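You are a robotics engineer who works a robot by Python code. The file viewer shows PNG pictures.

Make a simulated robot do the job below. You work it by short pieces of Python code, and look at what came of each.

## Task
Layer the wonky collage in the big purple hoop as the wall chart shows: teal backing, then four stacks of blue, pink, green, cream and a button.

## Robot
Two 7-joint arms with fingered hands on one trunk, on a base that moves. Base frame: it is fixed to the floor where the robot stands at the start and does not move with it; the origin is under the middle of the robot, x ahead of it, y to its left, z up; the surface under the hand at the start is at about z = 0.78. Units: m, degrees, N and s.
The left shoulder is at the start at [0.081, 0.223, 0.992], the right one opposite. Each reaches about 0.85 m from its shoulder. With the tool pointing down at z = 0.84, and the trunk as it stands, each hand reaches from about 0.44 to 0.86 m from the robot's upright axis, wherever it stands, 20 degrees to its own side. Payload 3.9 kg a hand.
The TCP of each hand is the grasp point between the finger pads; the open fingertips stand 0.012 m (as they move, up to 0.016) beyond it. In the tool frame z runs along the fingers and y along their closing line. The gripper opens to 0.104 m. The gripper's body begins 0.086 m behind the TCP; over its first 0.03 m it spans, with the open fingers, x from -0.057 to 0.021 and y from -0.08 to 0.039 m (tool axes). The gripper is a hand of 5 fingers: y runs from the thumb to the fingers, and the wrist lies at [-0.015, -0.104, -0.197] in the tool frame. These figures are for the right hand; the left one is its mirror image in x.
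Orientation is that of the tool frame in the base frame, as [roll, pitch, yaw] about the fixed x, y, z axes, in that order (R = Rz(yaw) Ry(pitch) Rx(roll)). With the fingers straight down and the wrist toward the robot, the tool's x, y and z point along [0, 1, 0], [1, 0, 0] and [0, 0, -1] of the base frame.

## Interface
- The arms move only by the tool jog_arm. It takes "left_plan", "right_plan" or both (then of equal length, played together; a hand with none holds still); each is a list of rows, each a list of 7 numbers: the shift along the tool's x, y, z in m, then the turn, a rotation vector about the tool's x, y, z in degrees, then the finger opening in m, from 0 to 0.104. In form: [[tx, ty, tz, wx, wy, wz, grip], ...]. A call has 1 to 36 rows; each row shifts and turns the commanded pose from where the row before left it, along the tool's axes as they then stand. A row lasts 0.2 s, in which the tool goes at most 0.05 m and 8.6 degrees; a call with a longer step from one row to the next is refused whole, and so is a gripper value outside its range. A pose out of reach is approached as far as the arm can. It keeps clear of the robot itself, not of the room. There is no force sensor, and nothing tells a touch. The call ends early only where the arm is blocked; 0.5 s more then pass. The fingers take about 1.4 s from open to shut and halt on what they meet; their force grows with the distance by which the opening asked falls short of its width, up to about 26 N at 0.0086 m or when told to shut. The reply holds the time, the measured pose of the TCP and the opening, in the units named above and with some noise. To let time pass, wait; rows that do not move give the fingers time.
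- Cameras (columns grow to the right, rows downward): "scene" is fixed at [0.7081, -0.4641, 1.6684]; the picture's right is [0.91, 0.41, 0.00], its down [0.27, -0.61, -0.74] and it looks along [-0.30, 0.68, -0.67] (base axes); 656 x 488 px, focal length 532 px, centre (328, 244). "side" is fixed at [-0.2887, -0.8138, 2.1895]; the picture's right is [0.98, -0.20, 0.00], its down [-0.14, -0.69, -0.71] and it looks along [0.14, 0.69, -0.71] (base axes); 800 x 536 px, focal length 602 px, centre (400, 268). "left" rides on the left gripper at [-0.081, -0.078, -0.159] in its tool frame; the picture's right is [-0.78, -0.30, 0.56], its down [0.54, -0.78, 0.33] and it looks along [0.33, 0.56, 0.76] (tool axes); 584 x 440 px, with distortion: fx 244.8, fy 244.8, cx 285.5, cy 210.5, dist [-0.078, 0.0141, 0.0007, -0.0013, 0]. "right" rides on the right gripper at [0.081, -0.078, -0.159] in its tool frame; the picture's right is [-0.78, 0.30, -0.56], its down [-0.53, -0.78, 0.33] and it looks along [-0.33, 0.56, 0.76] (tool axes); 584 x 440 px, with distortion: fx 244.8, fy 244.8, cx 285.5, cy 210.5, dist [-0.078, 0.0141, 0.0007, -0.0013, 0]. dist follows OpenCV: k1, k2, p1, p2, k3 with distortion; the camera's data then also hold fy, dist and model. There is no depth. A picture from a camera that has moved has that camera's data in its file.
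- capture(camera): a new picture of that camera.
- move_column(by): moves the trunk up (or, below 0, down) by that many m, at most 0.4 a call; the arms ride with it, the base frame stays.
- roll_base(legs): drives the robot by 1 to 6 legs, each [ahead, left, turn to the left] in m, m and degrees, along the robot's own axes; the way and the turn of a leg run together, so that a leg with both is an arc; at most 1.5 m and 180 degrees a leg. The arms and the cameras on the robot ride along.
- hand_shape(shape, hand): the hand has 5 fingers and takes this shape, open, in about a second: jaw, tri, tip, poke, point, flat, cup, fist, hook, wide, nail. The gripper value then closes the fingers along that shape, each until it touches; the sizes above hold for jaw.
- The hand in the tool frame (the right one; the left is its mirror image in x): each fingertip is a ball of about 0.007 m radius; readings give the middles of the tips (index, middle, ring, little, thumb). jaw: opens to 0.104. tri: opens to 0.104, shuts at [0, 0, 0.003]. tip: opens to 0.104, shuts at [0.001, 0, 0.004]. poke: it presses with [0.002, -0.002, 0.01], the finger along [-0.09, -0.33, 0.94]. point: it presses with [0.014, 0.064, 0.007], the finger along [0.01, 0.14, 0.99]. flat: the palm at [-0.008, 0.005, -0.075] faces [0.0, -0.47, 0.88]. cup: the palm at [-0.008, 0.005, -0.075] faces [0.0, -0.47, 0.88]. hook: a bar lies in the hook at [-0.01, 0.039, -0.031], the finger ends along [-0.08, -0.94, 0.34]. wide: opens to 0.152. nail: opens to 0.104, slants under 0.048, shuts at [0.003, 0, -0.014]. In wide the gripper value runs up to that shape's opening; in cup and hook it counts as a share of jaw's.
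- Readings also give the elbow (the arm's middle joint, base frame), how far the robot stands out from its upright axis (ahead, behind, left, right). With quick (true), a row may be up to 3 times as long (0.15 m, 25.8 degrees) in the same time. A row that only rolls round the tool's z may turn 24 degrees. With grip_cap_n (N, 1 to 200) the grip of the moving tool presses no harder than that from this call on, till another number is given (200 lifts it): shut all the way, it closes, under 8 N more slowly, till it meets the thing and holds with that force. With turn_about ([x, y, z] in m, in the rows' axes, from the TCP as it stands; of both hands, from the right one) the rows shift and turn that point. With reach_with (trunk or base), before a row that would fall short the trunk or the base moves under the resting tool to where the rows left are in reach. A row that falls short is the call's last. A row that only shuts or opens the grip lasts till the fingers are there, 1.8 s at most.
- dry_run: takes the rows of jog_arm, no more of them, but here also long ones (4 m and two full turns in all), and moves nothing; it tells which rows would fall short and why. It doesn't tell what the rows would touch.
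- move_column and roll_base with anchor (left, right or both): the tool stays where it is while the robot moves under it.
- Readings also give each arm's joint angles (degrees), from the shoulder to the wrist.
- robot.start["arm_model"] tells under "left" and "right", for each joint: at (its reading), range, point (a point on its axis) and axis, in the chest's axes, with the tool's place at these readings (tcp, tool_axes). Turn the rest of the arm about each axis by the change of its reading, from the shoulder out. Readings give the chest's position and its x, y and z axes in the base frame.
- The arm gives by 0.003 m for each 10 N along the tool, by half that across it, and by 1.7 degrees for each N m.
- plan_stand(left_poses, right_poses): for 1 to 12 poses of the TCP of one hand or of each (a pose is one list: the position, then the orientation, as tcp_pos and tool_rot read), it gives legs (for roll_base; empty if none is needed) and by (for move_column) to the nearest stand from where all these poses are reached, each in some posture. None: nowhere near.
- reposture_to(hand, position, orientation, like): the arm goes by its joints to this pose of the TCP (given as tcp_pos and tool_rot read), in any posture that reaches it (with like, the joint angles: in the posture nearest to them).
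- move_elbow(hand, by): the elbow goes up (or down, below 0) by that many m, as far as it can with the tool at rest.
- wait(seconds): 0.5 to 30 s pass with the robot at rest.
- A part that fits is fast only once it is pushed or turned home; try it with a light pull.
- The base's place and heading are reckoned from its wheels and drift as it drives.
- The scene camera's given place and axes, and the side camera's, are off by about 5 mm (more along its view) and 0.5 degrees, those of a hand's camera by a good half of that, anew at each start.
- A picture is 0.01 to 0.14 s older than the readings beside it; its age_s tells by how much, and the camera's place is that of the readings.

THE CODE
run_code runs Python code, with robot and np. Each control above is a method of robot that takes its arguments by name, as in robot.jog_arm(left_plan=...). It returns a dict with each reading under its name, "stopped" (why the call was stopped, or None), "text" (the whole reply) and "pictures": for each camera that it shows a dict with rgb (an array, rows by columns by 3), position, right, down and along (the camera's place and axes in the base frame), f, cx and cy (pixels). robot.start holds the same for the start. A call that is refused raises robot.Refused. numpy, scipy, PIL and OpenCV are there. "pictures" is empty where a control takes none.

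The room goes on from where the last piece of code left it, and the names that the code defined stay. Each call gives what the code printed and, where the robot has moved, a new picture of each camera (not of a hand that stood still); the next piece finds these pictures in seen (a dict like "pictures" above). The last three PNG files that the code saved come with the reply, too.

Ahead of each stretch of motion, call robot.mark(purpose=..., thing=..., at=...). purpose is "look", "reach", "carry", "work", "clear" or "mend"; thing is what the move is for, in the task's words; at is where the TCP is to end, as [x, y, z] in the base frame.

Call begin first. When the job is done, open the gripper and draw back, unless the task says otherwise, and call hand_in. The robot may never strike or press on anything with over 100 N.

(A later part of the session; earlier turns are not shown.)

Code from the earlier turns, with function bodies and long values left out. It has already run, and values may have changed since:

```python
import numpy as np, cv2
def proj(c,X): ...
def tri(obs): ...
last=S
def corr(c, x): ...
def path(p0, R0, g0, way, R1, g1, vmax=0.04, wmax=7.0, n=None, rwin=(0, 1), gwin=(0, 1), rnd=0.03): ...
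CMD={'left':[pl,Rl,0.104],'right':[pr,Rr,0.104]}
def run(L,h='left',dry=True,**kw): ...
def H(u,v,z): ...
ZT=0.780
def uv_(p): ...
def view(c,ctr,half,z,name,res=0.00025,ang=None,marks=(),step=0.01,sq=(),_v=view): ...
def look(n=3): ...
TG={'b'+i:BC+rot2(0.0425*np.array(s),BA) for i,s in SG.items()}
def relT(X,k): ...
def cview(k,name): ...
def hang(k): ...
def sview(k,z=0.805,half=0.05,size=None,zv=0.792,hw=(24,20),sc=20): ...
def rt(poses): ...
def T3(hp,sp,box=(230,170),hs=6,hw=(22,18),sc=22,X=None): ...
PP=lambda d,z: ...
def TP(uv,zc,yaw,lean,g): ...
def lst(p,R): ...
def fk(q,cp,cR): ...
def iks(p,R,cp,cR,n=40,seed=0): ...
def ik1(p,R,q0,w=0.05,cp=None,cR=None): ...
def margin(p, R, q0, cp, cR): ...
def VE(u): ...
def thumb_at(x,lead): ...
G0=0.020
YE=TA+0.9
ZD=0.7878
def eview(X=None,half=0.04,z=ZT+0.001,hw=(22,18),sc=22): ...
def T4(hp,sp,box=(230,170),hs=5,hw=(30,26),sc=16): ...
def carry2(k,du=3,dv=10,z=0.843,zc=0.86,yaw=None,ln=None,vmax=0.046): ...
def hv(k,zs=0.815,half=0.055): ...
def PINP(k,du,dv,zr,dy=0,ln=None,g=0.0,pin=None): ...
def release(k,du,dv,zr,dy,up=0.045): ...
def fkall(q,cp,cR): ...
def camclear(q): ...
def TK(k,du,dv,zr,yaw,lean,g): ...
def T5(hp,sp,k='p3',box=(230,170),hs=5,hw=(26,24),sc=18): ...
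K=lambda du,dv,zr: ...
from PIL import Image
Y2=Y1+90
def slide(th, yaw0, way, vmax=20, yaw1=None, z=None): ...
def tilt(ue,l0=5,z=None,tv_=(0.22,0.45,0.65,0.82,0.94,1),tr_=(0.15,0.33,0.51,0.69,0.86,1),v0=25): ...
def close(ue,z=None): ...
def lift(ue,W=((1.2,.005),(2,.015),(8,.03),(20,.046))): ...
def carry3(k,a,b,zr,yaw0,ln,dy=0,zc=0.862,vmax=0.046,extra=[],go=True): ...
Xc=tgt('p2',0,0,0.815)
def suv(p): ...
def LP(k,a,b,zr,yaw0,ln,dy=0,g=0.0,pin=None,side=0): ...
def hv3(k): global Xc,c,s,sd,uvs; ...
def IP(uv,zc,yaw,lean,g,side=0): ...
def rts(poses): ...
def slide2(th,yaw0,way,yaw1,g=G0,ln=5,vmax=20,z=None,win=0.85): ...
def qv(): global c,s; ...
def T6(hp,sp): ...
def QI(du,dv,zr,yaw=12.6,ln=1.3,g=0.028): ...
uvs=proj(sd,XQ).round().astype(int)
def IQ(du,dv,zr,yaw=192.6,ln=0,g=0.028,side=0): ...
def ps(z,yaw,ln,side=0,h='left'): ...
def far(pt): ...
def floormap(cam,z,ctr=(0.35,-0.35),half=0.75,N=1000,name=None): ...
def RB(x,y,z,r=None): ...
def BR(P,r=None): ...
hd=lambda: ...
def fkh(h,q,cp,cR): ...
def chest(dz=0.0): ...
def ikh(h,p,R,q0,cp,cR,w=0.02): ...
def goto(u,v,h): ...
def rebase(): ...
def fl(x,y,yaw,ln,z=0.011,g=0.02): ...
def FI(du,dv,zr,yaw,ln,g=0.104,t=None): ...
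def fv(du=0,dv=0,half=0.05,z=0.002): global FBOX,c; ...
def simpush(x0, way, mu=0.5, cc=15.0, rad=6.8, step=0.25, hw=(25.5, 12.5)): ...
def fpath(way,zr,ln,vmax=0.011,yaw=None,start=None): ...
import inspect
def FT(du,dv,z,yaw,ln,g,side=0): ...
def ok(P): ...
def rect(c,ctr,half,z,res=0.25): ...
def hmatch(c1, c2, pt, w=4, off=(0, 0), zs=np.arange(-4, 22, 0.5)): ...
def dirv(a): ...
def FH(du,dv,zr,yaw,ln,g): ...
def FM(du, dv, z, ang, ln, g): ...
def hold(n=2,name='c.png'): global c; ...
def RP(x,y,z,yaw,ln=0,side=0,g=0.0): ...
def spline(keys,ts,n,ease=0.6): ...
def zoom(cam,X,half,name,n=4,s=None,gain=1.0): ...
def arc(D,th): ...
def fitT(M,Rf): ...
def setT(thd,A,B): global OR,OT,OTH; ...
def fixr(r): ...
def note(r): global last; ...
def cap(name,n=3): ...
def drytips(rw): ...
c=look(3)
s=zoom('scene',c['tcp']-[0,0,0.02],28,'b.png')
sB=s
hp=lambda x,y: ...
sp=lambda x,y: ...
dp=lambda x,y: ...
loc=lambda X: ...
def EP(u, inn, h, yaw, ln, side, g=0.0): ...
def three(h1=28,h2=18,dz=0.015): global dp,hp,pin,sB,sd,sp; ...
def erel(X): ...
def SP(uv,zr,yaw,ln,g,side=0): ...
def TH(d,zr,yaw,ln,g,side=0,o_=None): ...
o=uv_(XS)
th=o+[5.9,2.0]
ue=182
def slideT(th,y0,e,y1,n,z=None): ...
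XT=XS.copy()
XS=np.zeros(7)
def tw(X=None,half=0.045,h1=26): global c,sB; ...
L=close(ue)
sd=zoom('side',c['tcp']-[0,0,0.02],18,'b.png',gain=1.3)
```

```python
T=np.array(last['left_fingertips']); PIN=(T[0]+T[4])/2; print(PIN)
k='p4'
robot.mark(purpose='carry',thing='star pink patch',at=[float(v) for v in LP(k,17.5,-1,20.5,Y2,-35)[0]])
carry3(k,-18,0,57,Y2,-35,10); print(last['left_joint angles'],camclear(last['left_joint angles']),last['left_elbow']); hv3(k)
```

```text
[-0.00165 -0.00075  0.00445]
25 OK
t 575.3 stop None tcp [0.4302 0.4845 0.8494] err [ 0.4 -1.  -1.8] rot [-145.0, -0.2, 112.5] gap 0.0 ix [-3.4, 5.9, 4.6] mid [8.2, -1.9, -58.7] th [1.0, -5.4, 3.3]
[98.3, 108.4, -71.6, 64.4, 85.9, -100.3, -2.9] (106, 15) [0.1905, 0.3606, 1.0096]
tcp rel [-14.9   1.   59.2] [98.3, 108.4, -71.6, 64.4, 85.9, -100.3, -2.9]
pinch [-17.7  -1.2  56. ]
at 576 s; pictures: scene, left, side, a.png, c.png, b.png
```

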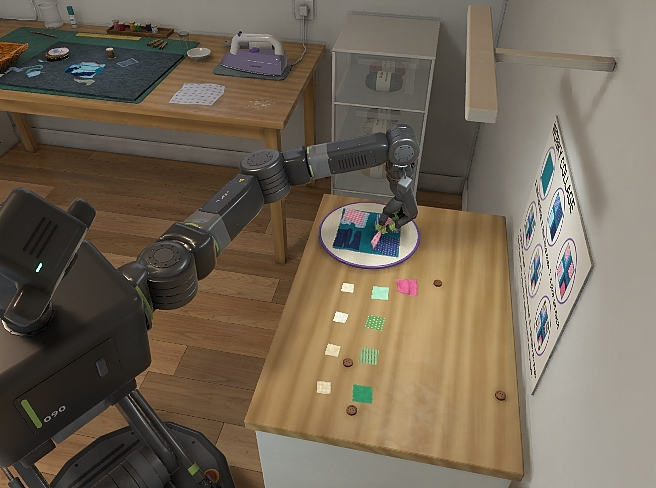

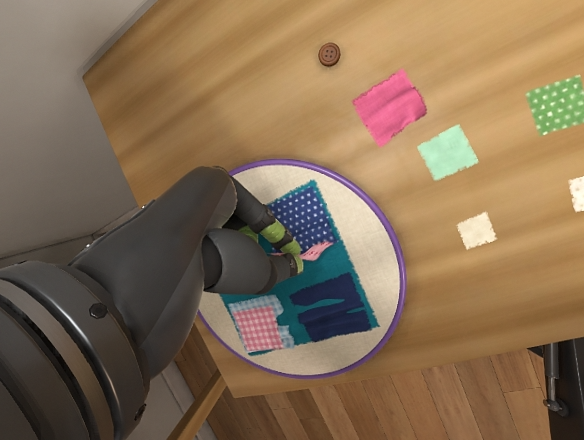

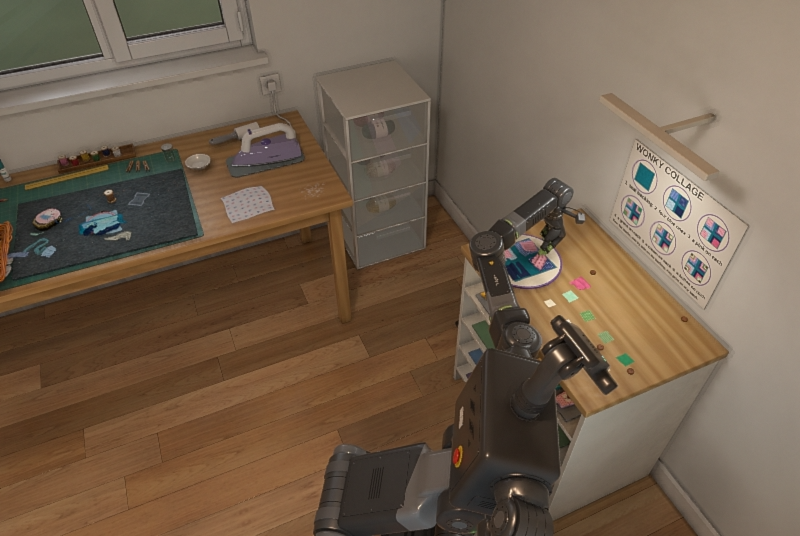

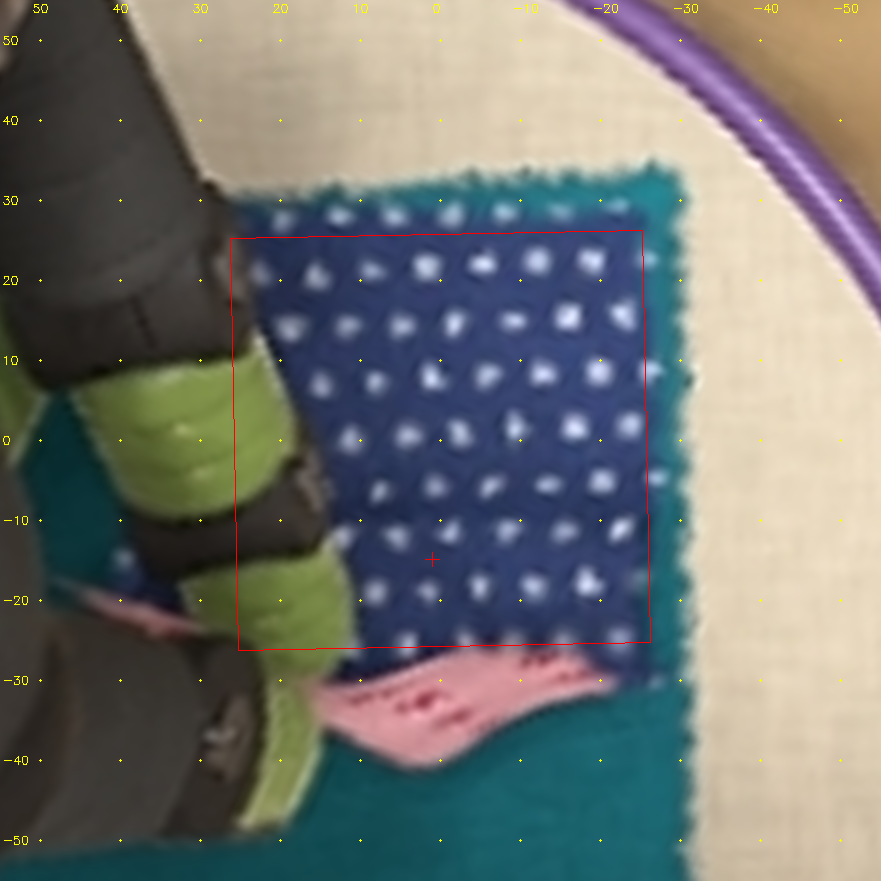

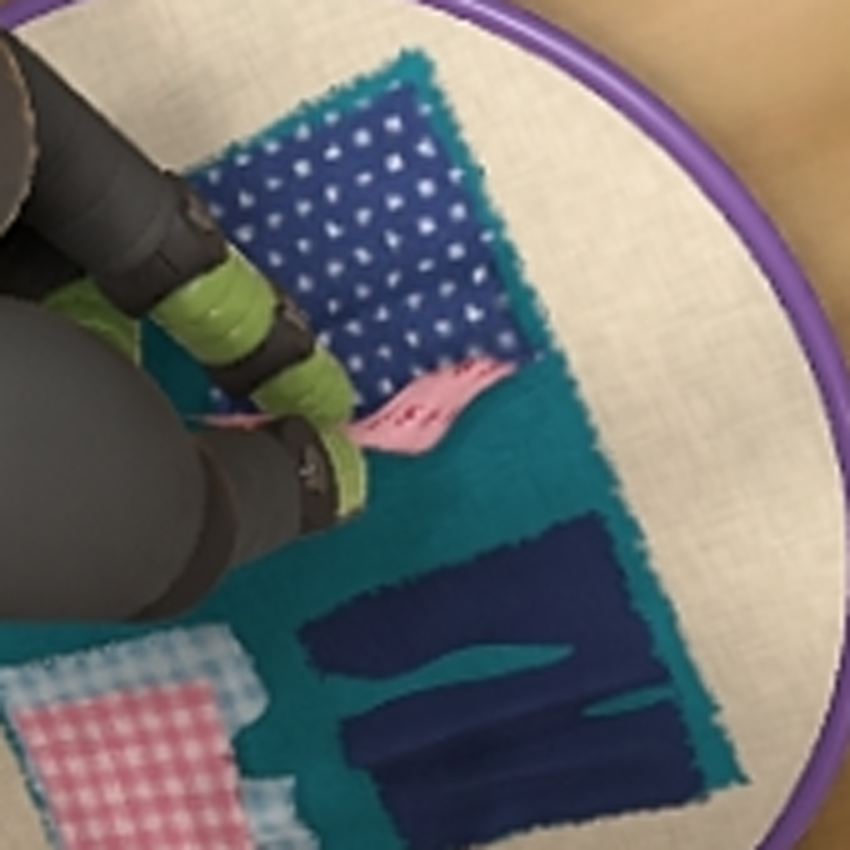

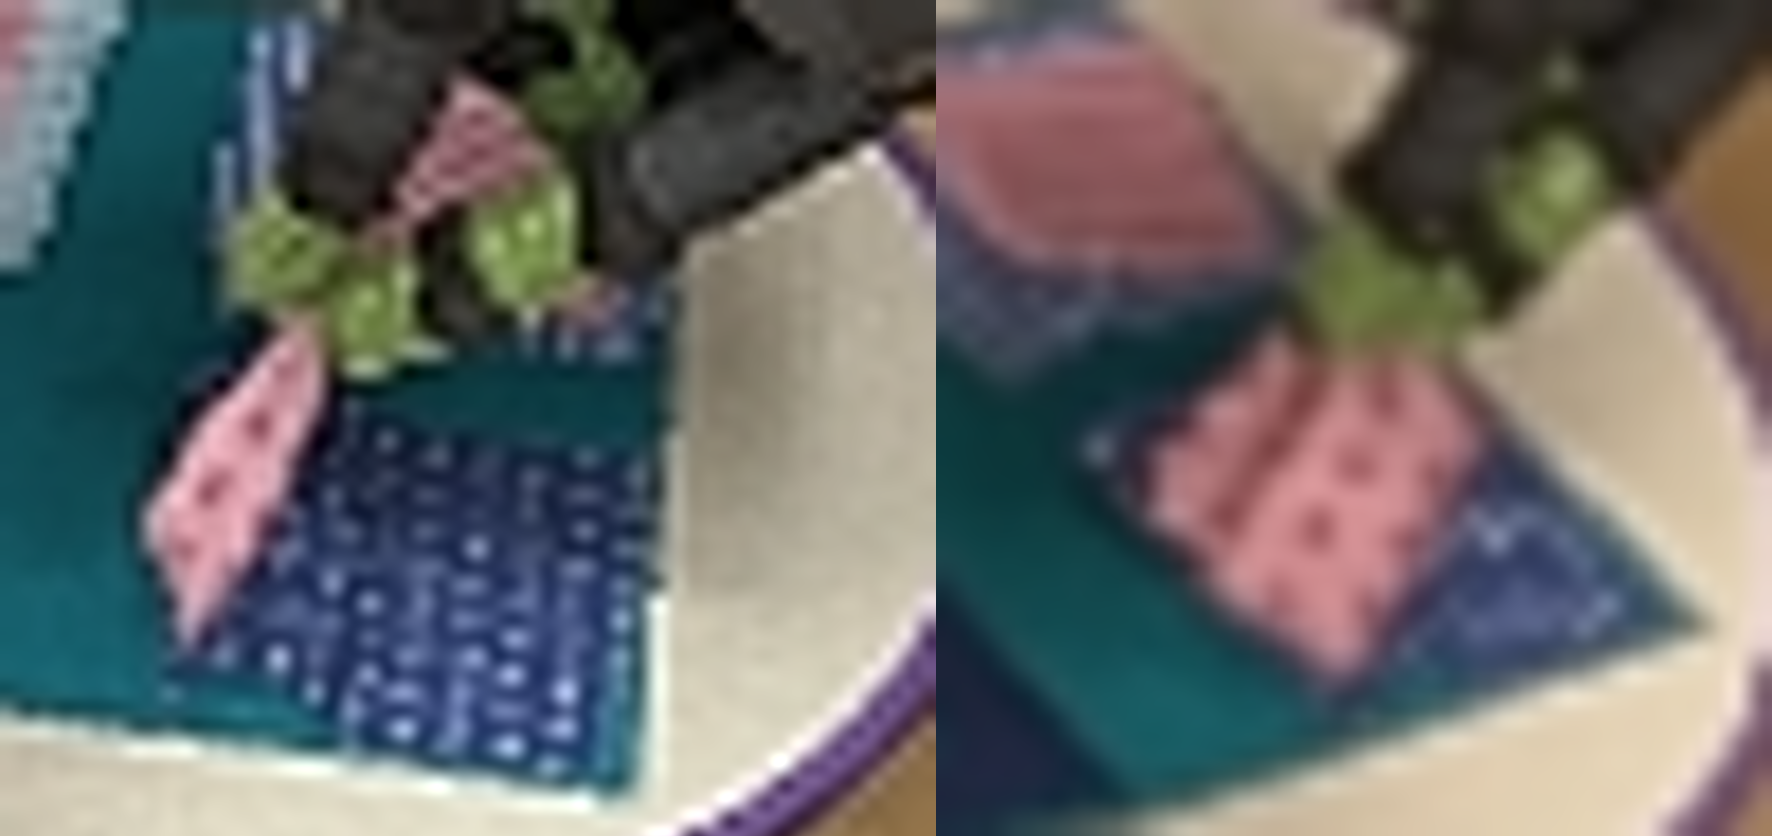

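```python
def vpt(k,du,dv,z=0.792): return np.array(H(TG[k][0]+du/1000,TG[k][1]+dv/1000,z))
def mk():
    # pixel helpers for the last hv3 pictures
    global HPX,SPX,DPX
    u0=proj(corr(s,XS),Xc).round().astype(int)-[26,24]; d0=uvs-[18,12]
    SPX=lambda x,y:u0+(np.array([x,y])+0.5)/18-0.5
    DPX=lambda x,y:d0+(np.array([x-936,y])+0.5)/22-0.5
mk()
Xr=vpt(k,34,-30.5,0.791); OS=SPX(622,803)-proj(s,Xr); OD=DPX(1718,628)-proj(sd,Xr); print(OS,OD)
def T3(h=None,s_=None,d=None):
    ob=[]
    if h is not None: ob.append((c,proj(c,vpt(k,*h))))
    if s_ is not None: ob.append((s,SPX(*s_)-OS))
    if d is not None: ob.append((sd,DPX(*d)-OD))
    X,e=tri(ob); return relT(X,k).tolist(),[v.tolist() for v in e]
print('bottom right',T3((-30.5,-22.5),(188,655),(1340,695)))
print('top right',T3((-41,3),None,(1490,425)))
print('bottom left',T3(None,(165,440),(1140,480)))
print('top left',T3((-19,45),(462,75)))
print('cam',relT(c['position'],k))
```

```text
[-3.63007662  2.12014328] [2.49405436 1.23822661]
bottom right ([-28.2, -23.5, 6.4], [[-0.6, -0.8], [-0.8, 0.6], [0.1, -0.6]])
top right ([-19.4, -23.5, 62.6], [[5.9, -6.7], [-1.5, -1.4]])
bottom left ([-35.7, 21.8, 8.8], [[0.2, -0.5], [0.0, 0.4]])
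top left ([1.1, -5.4, 99.7], [[-0.1, -0.3], [-0.1, -0.0]])
cam [ 27.8 -73.5 233.4]
at 576 s; pictures: none, as the robot has not moved
```

```python
TG['p4']=np.array([0.0515,-0.0465])
L=[LP(k,a,0,z,Y2,-35,dy=d) for a,z,d in ((-16,55,10),(-14.5,52.5,9.5),(-12.5,50,9),(-7,47.5,8),(1.5,42,7),(8,36.5,6))]
run(L); hv3(k)
```

```text
t 577.1 stop None tcp [0.4565 0.4939 0.8309] err [0.1 0.6 0.2] rot [-144.8, 0.3, 108.7] gap 0.0 ix [-3.4, 5.9, 4.6] mid [8.2, -1.9, -58.7] th [1.0, -5.4, 3.3]
tcp rel [11.3  2.1 39.9] [97.3, 102.7, -73.3, 56.2, 86.1, -97.4, -9.3]
pinch [ 8.3  0.  36.7]
at 577 s; pictures: scene, left, side, a.png, c.png, b.png
```

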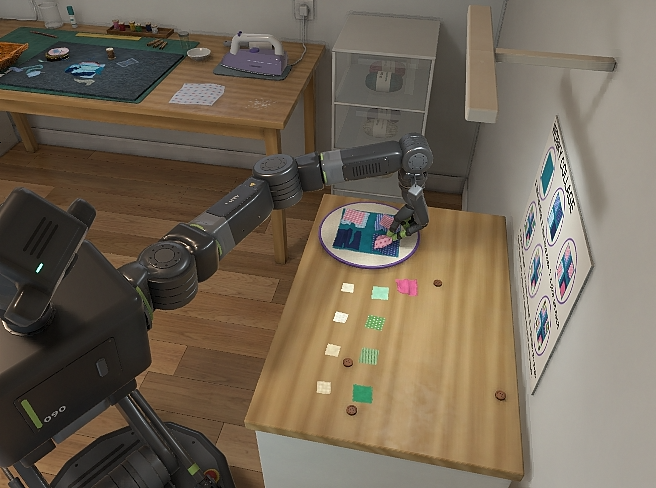

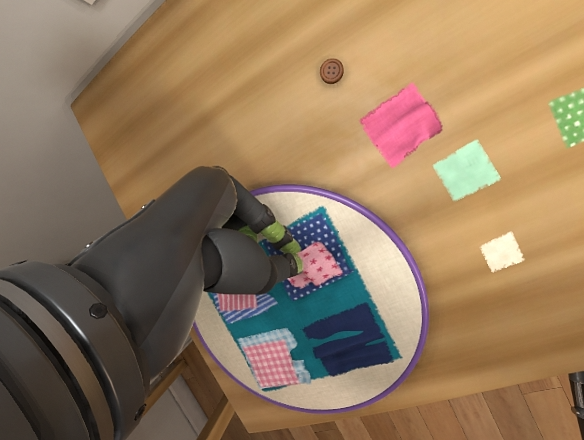

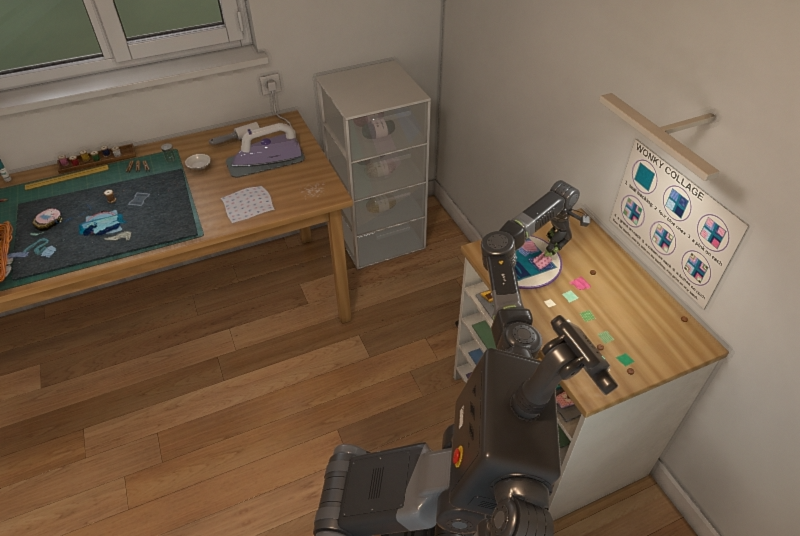

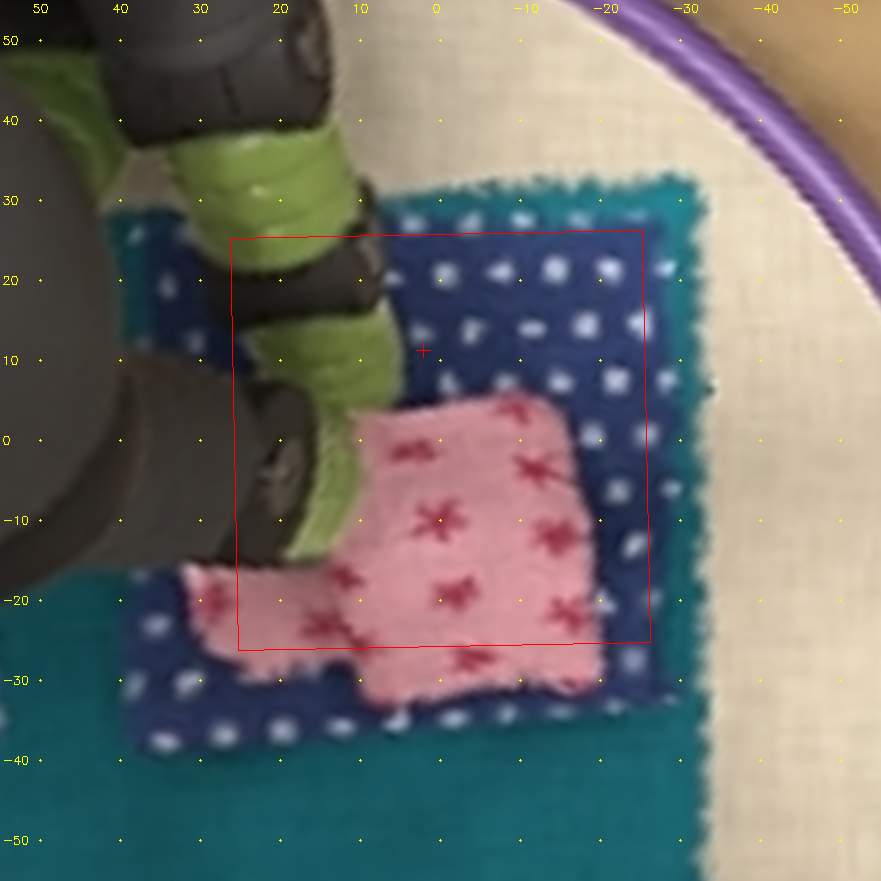

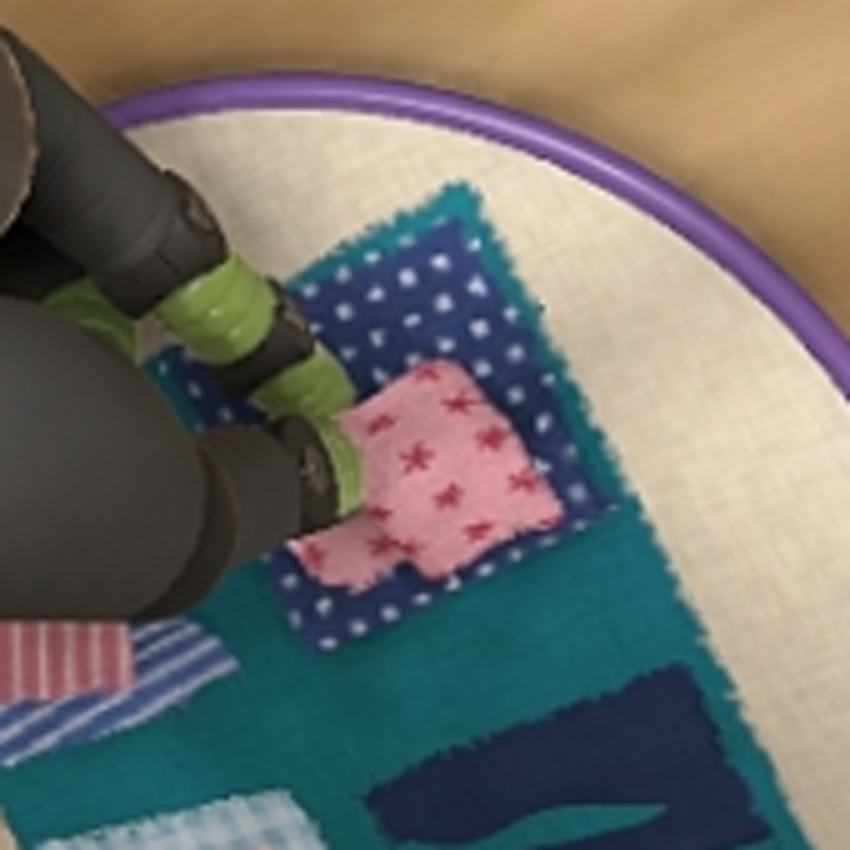

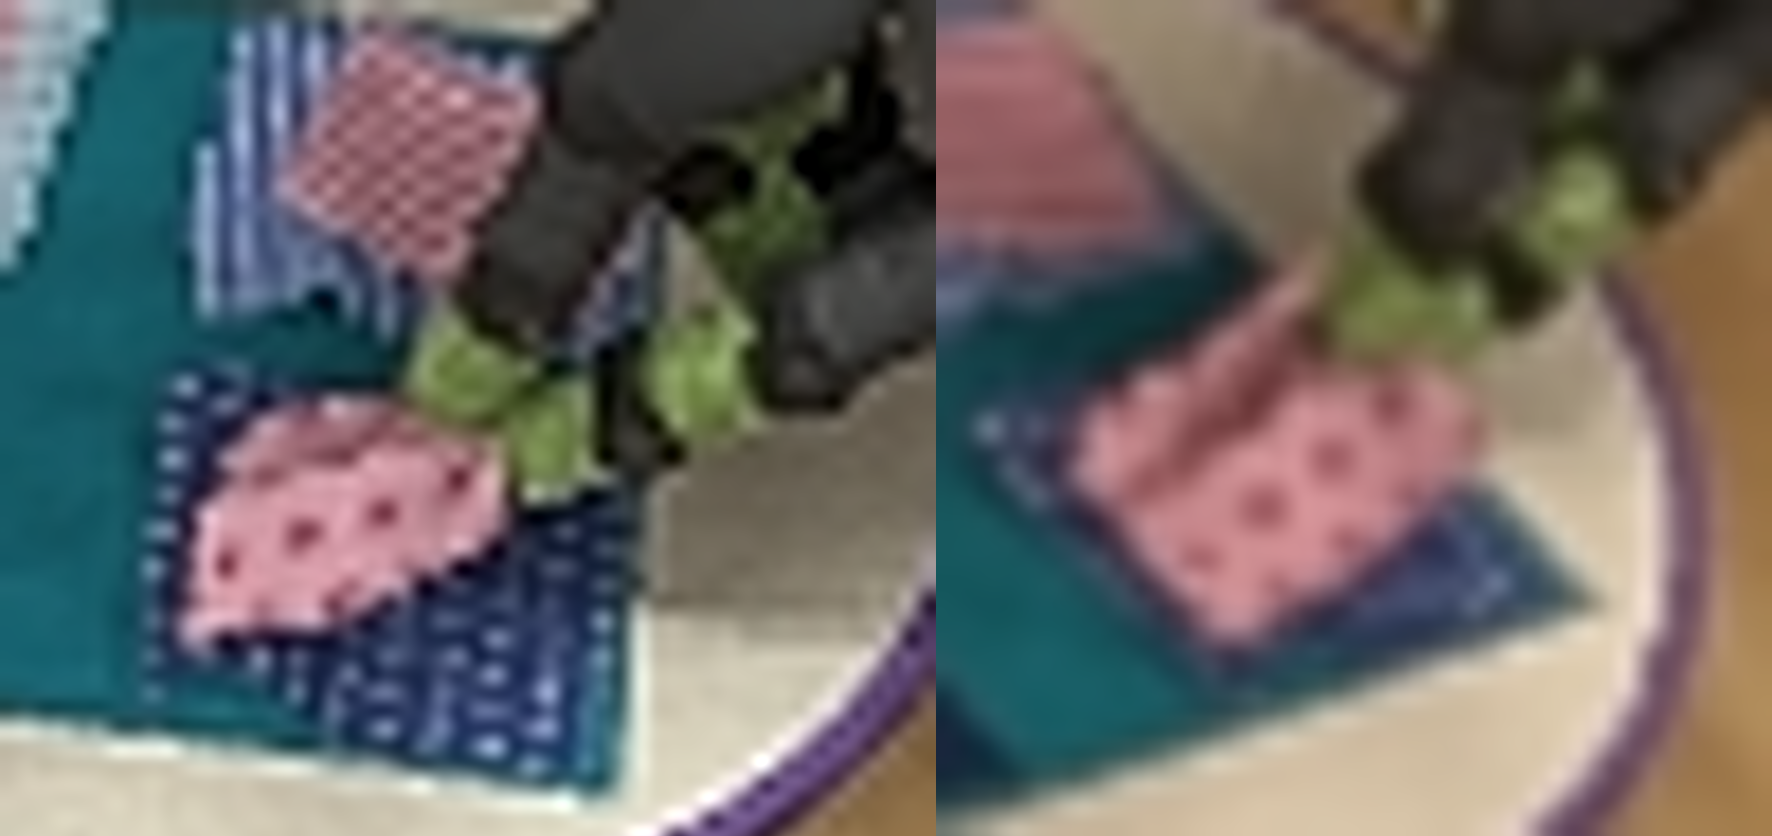

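```python
L=[LP(k,a,b,z,Y2,-35,dy=d) for a,b,z,d in ((13.5,-1.2,32.5,6),(18.5,-2.4,26,5.5),(21,-3,19.5,5))]
run(L); hv3(k)
```

```text
t 578.4 stop None tcp [0.4695 0.4912 0.8142] err [-0.3 -2.   0.5] rot [-144.7, 0.2, 108.0] gap 0.0 ix [-3.4, 5.9, 4.6] mid [8.2, -1.9, -58.7] th [1.0, -5.4, 3.3]
tcp rel [24.  -2.1 23.4] [96.5, 100.6, -75.7, 54.0, 87.5, -94.4, -10.0]
pinch [21.  -4.1 20.2]
at 578 s; pictures: scene, left, side, a.png, c.png, b.png
```

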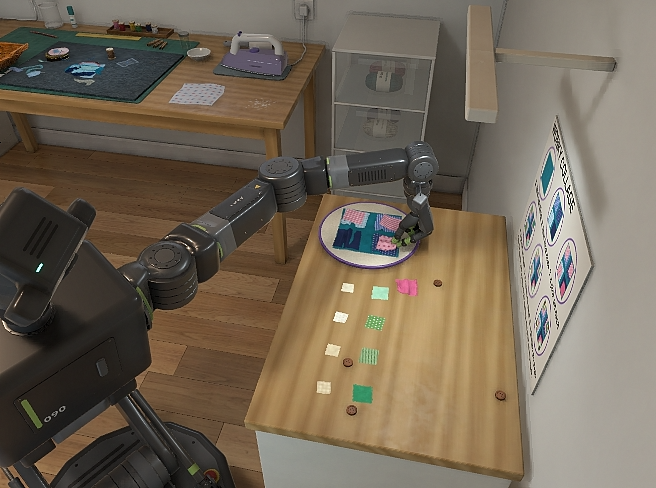

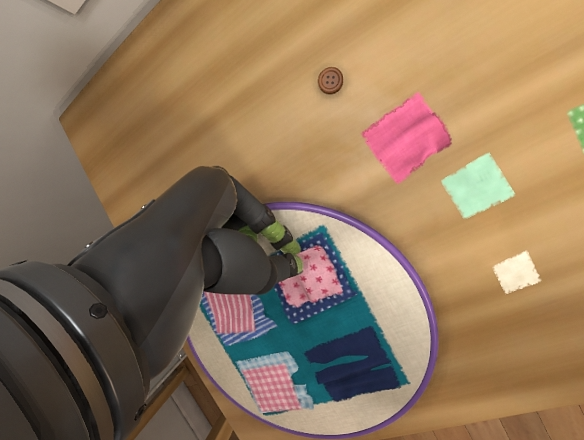

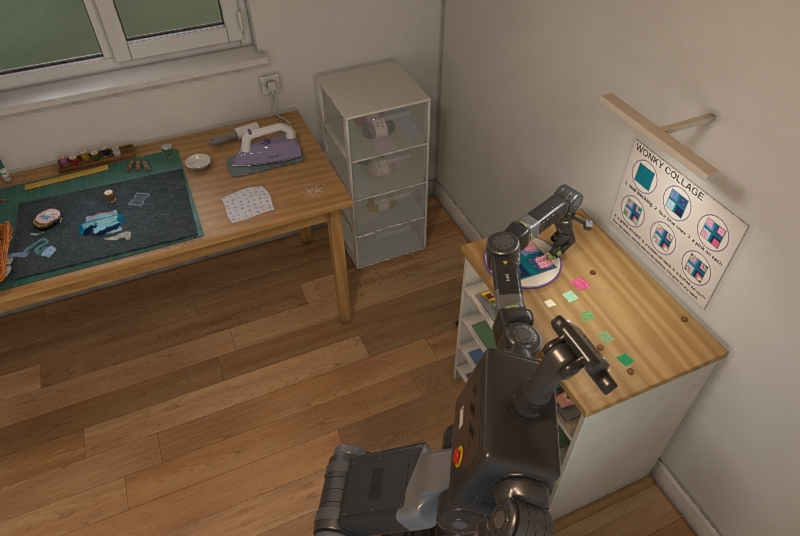

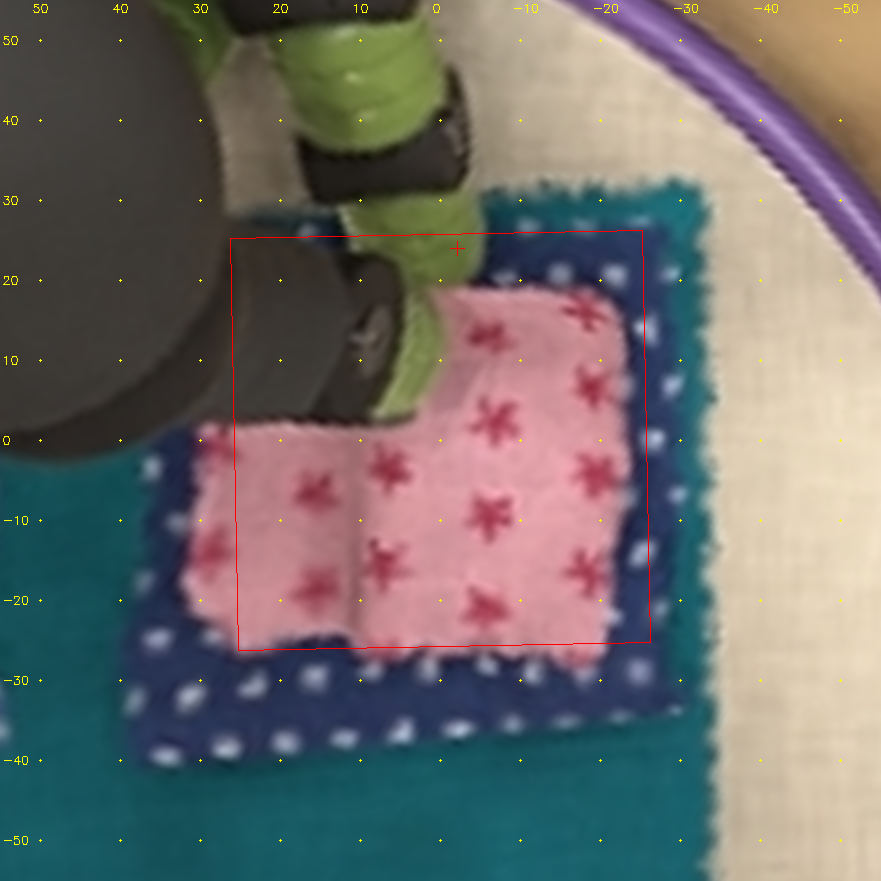

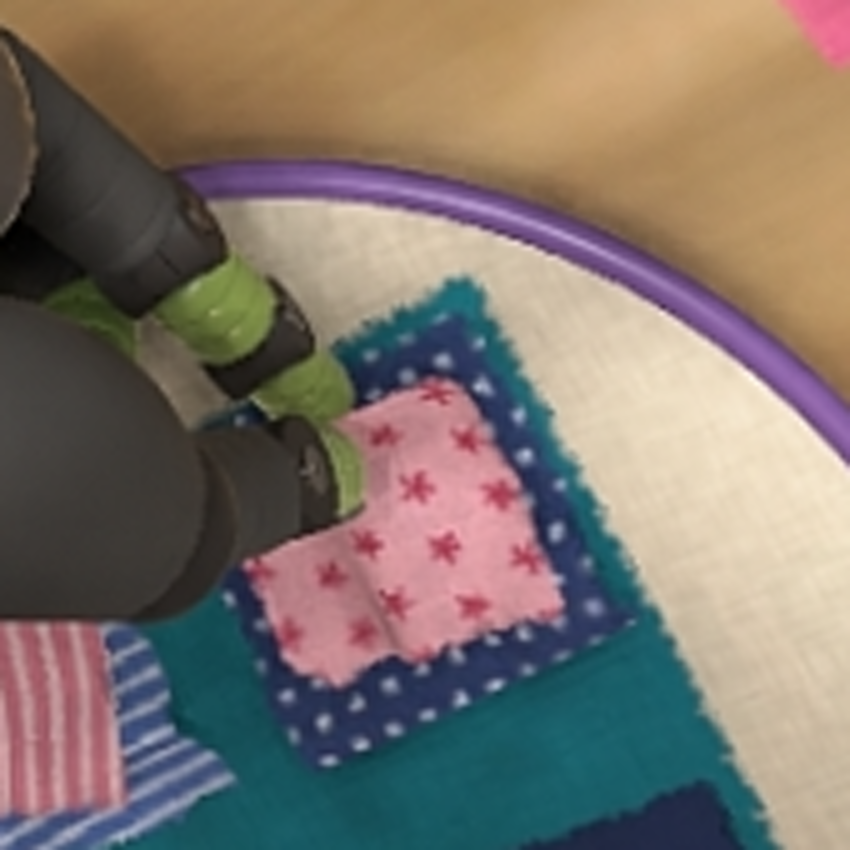

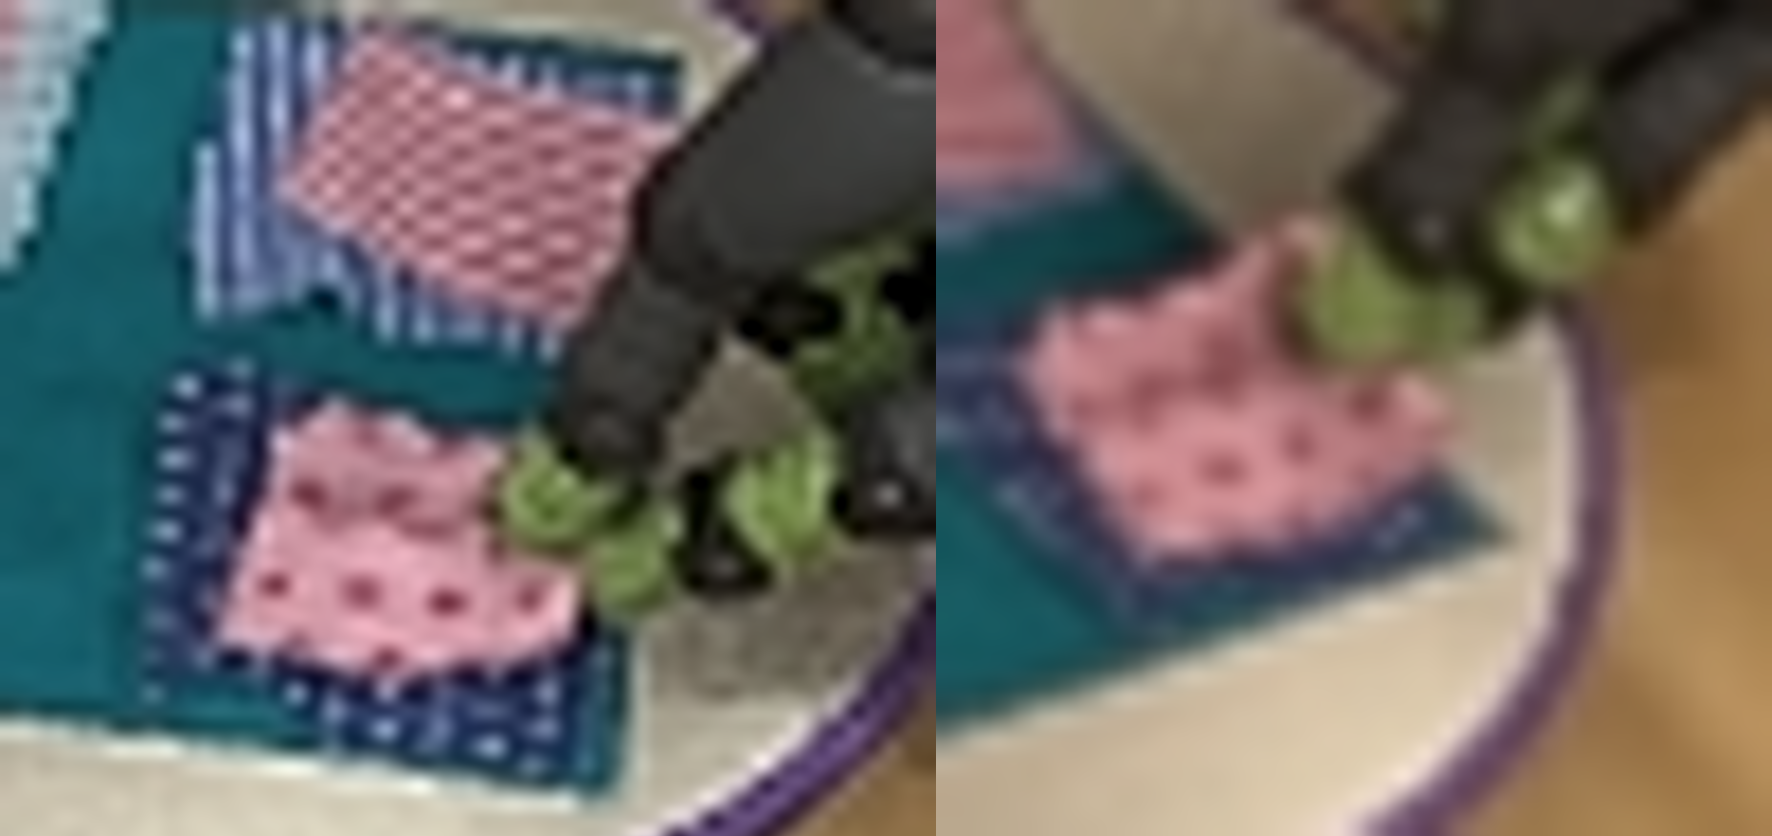

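```python
L=[LP(k,21.2,-0.5,19.5,Y2,-35,dy=10)]
run(L)
robot.mark(purpose='clear',thing='star pink patch',at=[float(v) for v in LP(k,34,0,50,Y2,-30,dy=8,g=0.02)[0]])
L=[LP(k,22,-0.5,20.5,Y2,-35,dy=10,g=0.008),LP(k,23.5,-0.5,23,Y2,-35,dy=10,g=0.016),LP(k,25.5,-0.5,26,Y2,-35,dy=10,g=0.022),LP(k,29,-0.5,33,Y2,-34,dy=10,g=0.022),LP(k,32,-2,43,Y2,-32,dy=8,g=0.02),LP(k,34,-4,52,Y2,-28,dy=5,g=0.02)]
run(L); hv3(k)
```

```text
t 578.9 stop None tcp [0.4681 0.4964 0.8143] err [-1.1  0.5  0.6] rot [-144.9, 0.4, 112.9] gap 0.0 ix [-3.4, 5.9, 4.6] mid [8.2, -1.9, -58.7] th [1.0, -5.4, 3.3]
t 580.7 stop None tcp [0.4829 0.4939 0.8473] err [ 0.6 -1.   0.7] rot [-152.1, 0.1, 107.7] gap 0.02 ix [0.5, 17.0, 3.7] mid [8.3, -3.4, -46.9] th [0.0, -19.1, 2.9]
tcp rel [37.9 -2.9 56.6] [98.2, 103.0, -70.1, 58.6, 85.0, -93.6, -8.3]
pinch [35.3 -4.8 53.1]
at 581 s; pictures: scene, left, side, a.png, c.png, b.png
```

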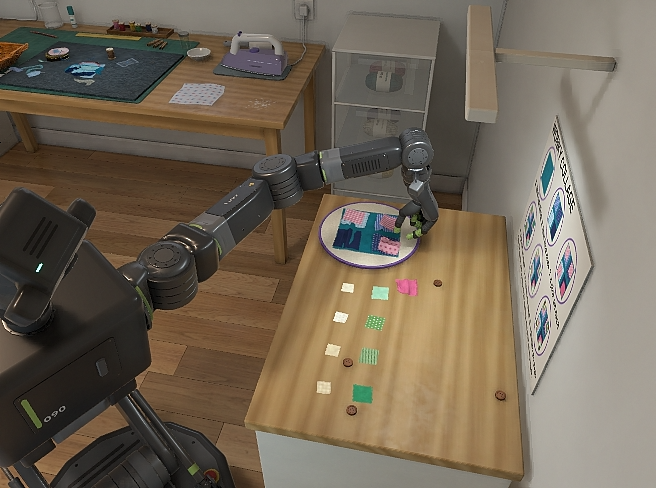

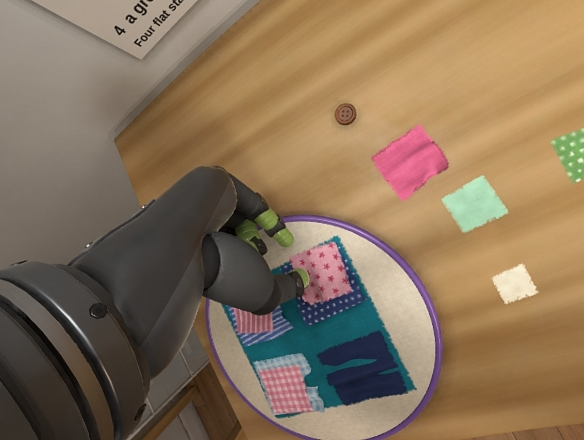

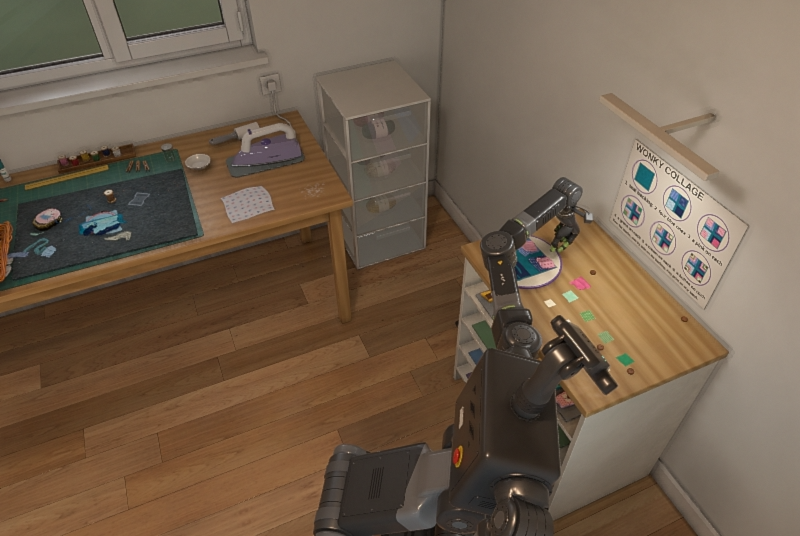

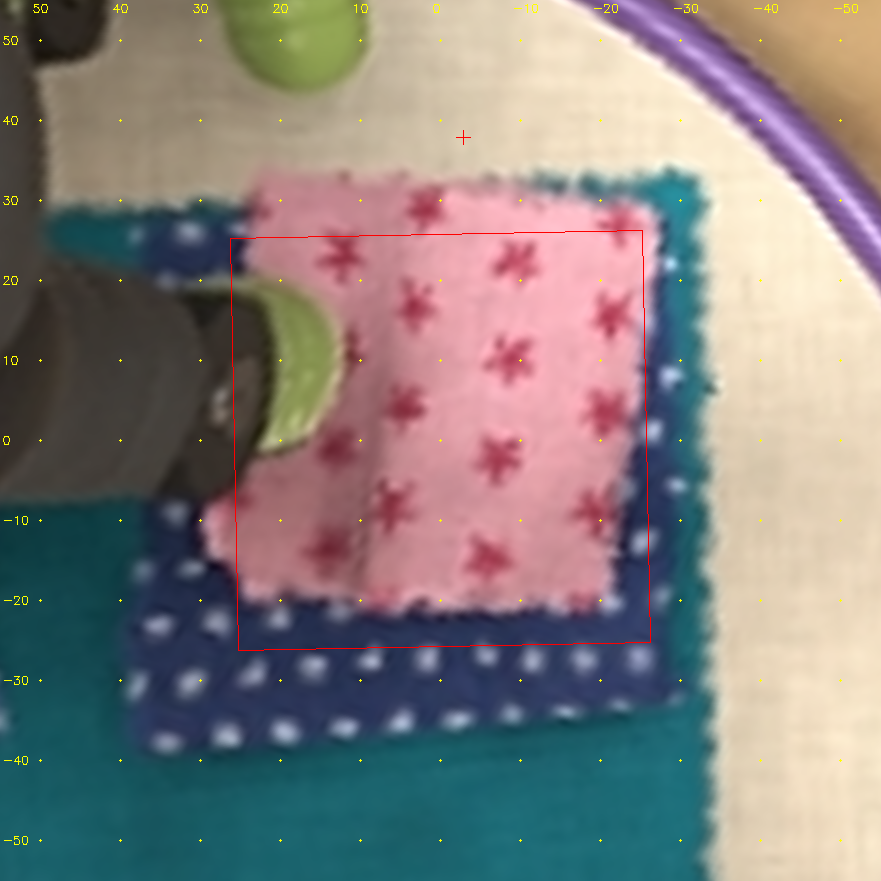

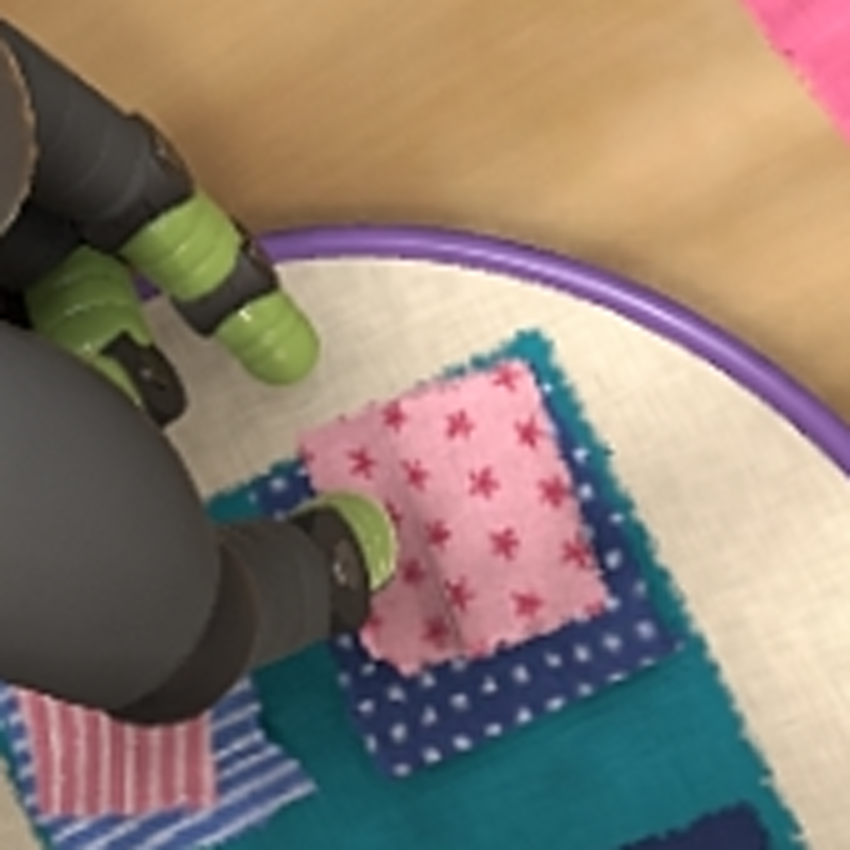

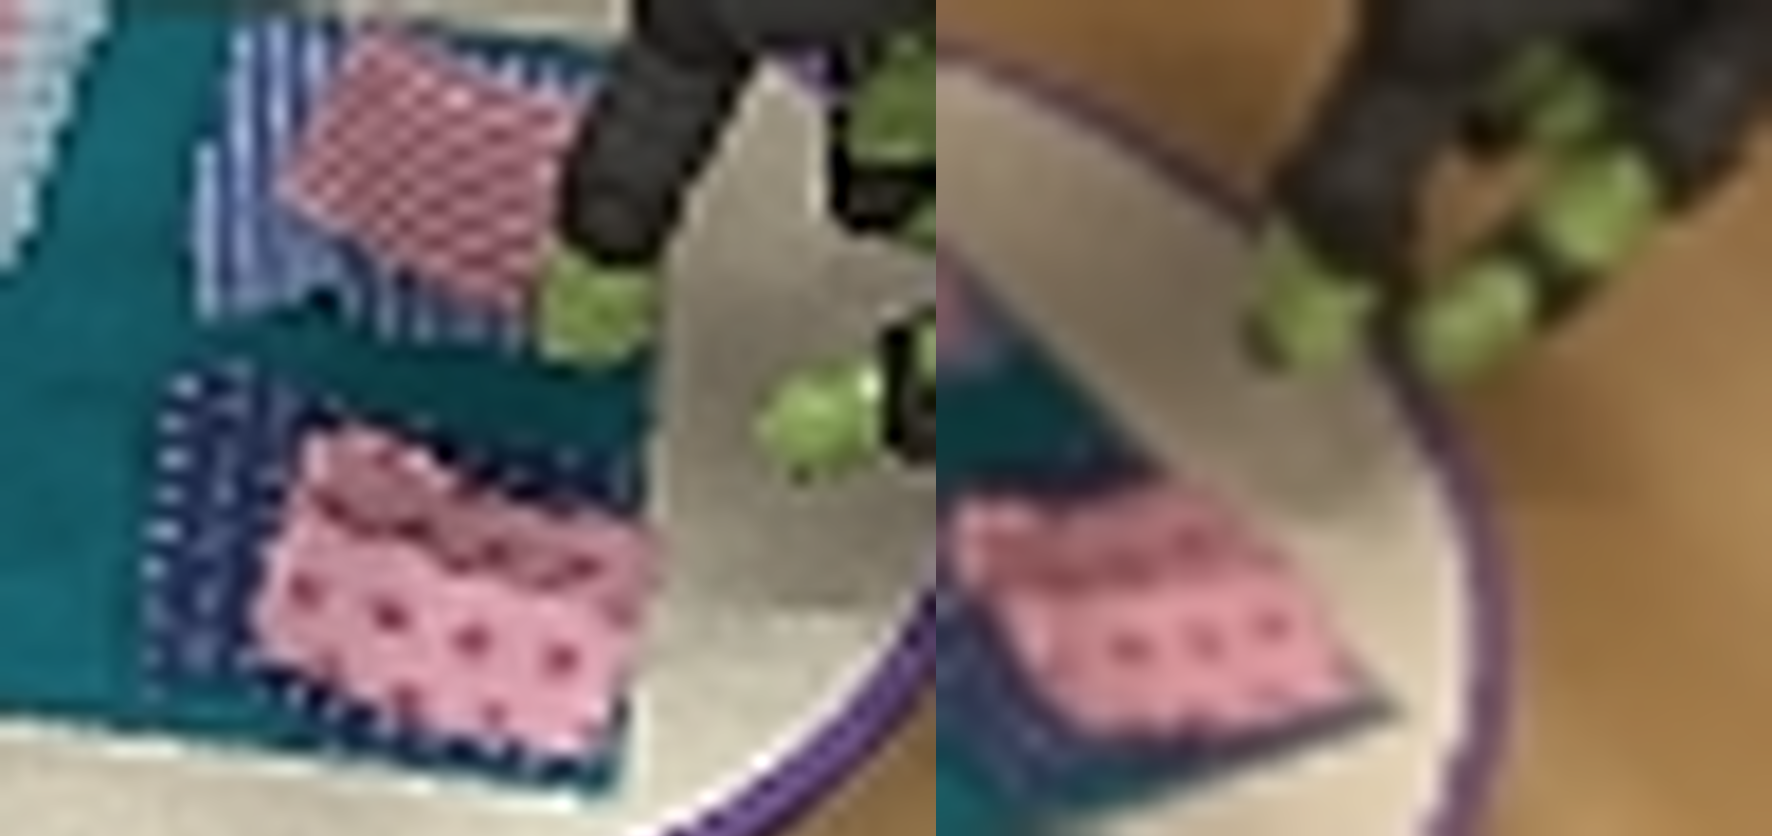

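```python
p0,R0,g0=CMD['left']; e=TK(k,6,3,11,101,7,0.02)
L=path(p0,R0,g0,[e[0]],e[1],0.02,n=6)+[TK(k,6,3,6,101,7,0.02),TK(k,6,3,3.6,101,7,0.02)]
L2=[TK(k,4,3,3.6,103,7,0.02),TK(k,1,3.2,3.6,106,7,0.02),TK(k,-0.7,3.3,3.6,107.5,7,0.02)]
print(rt(L+L2))
robot.mark(purpose='mend',thing='star pink patch',at=[float(v) for v in L2[-1][0]])
run(L+L2); c,s=sview(k); print(relT(c['tcp']+c['R']@c['tips'][4],k),last['left_joint angles'],camclear(last['left_joint angles']))
```

```text
OK
t 583.2 stop None tcp [0.4626 0.4968 0.8074] err [ 1.4 -0.4  0.7] rot [173.1, 0.0, 107.6] gap 0.02 ix [0.5, 17.0, 3.7] mid [8.3, -3.4, -46.9] th [0.0, -19.1, 2.9]
tcp rel [17.1  4.4 16.1]
[-1.4  2.5 10.9] [115.8, 131.6, -91.4, 91.7, 85.8, -53.7, -4.9] (105, -19)
at 583 s; pictures: scene, left, side, a.png, b.png
```

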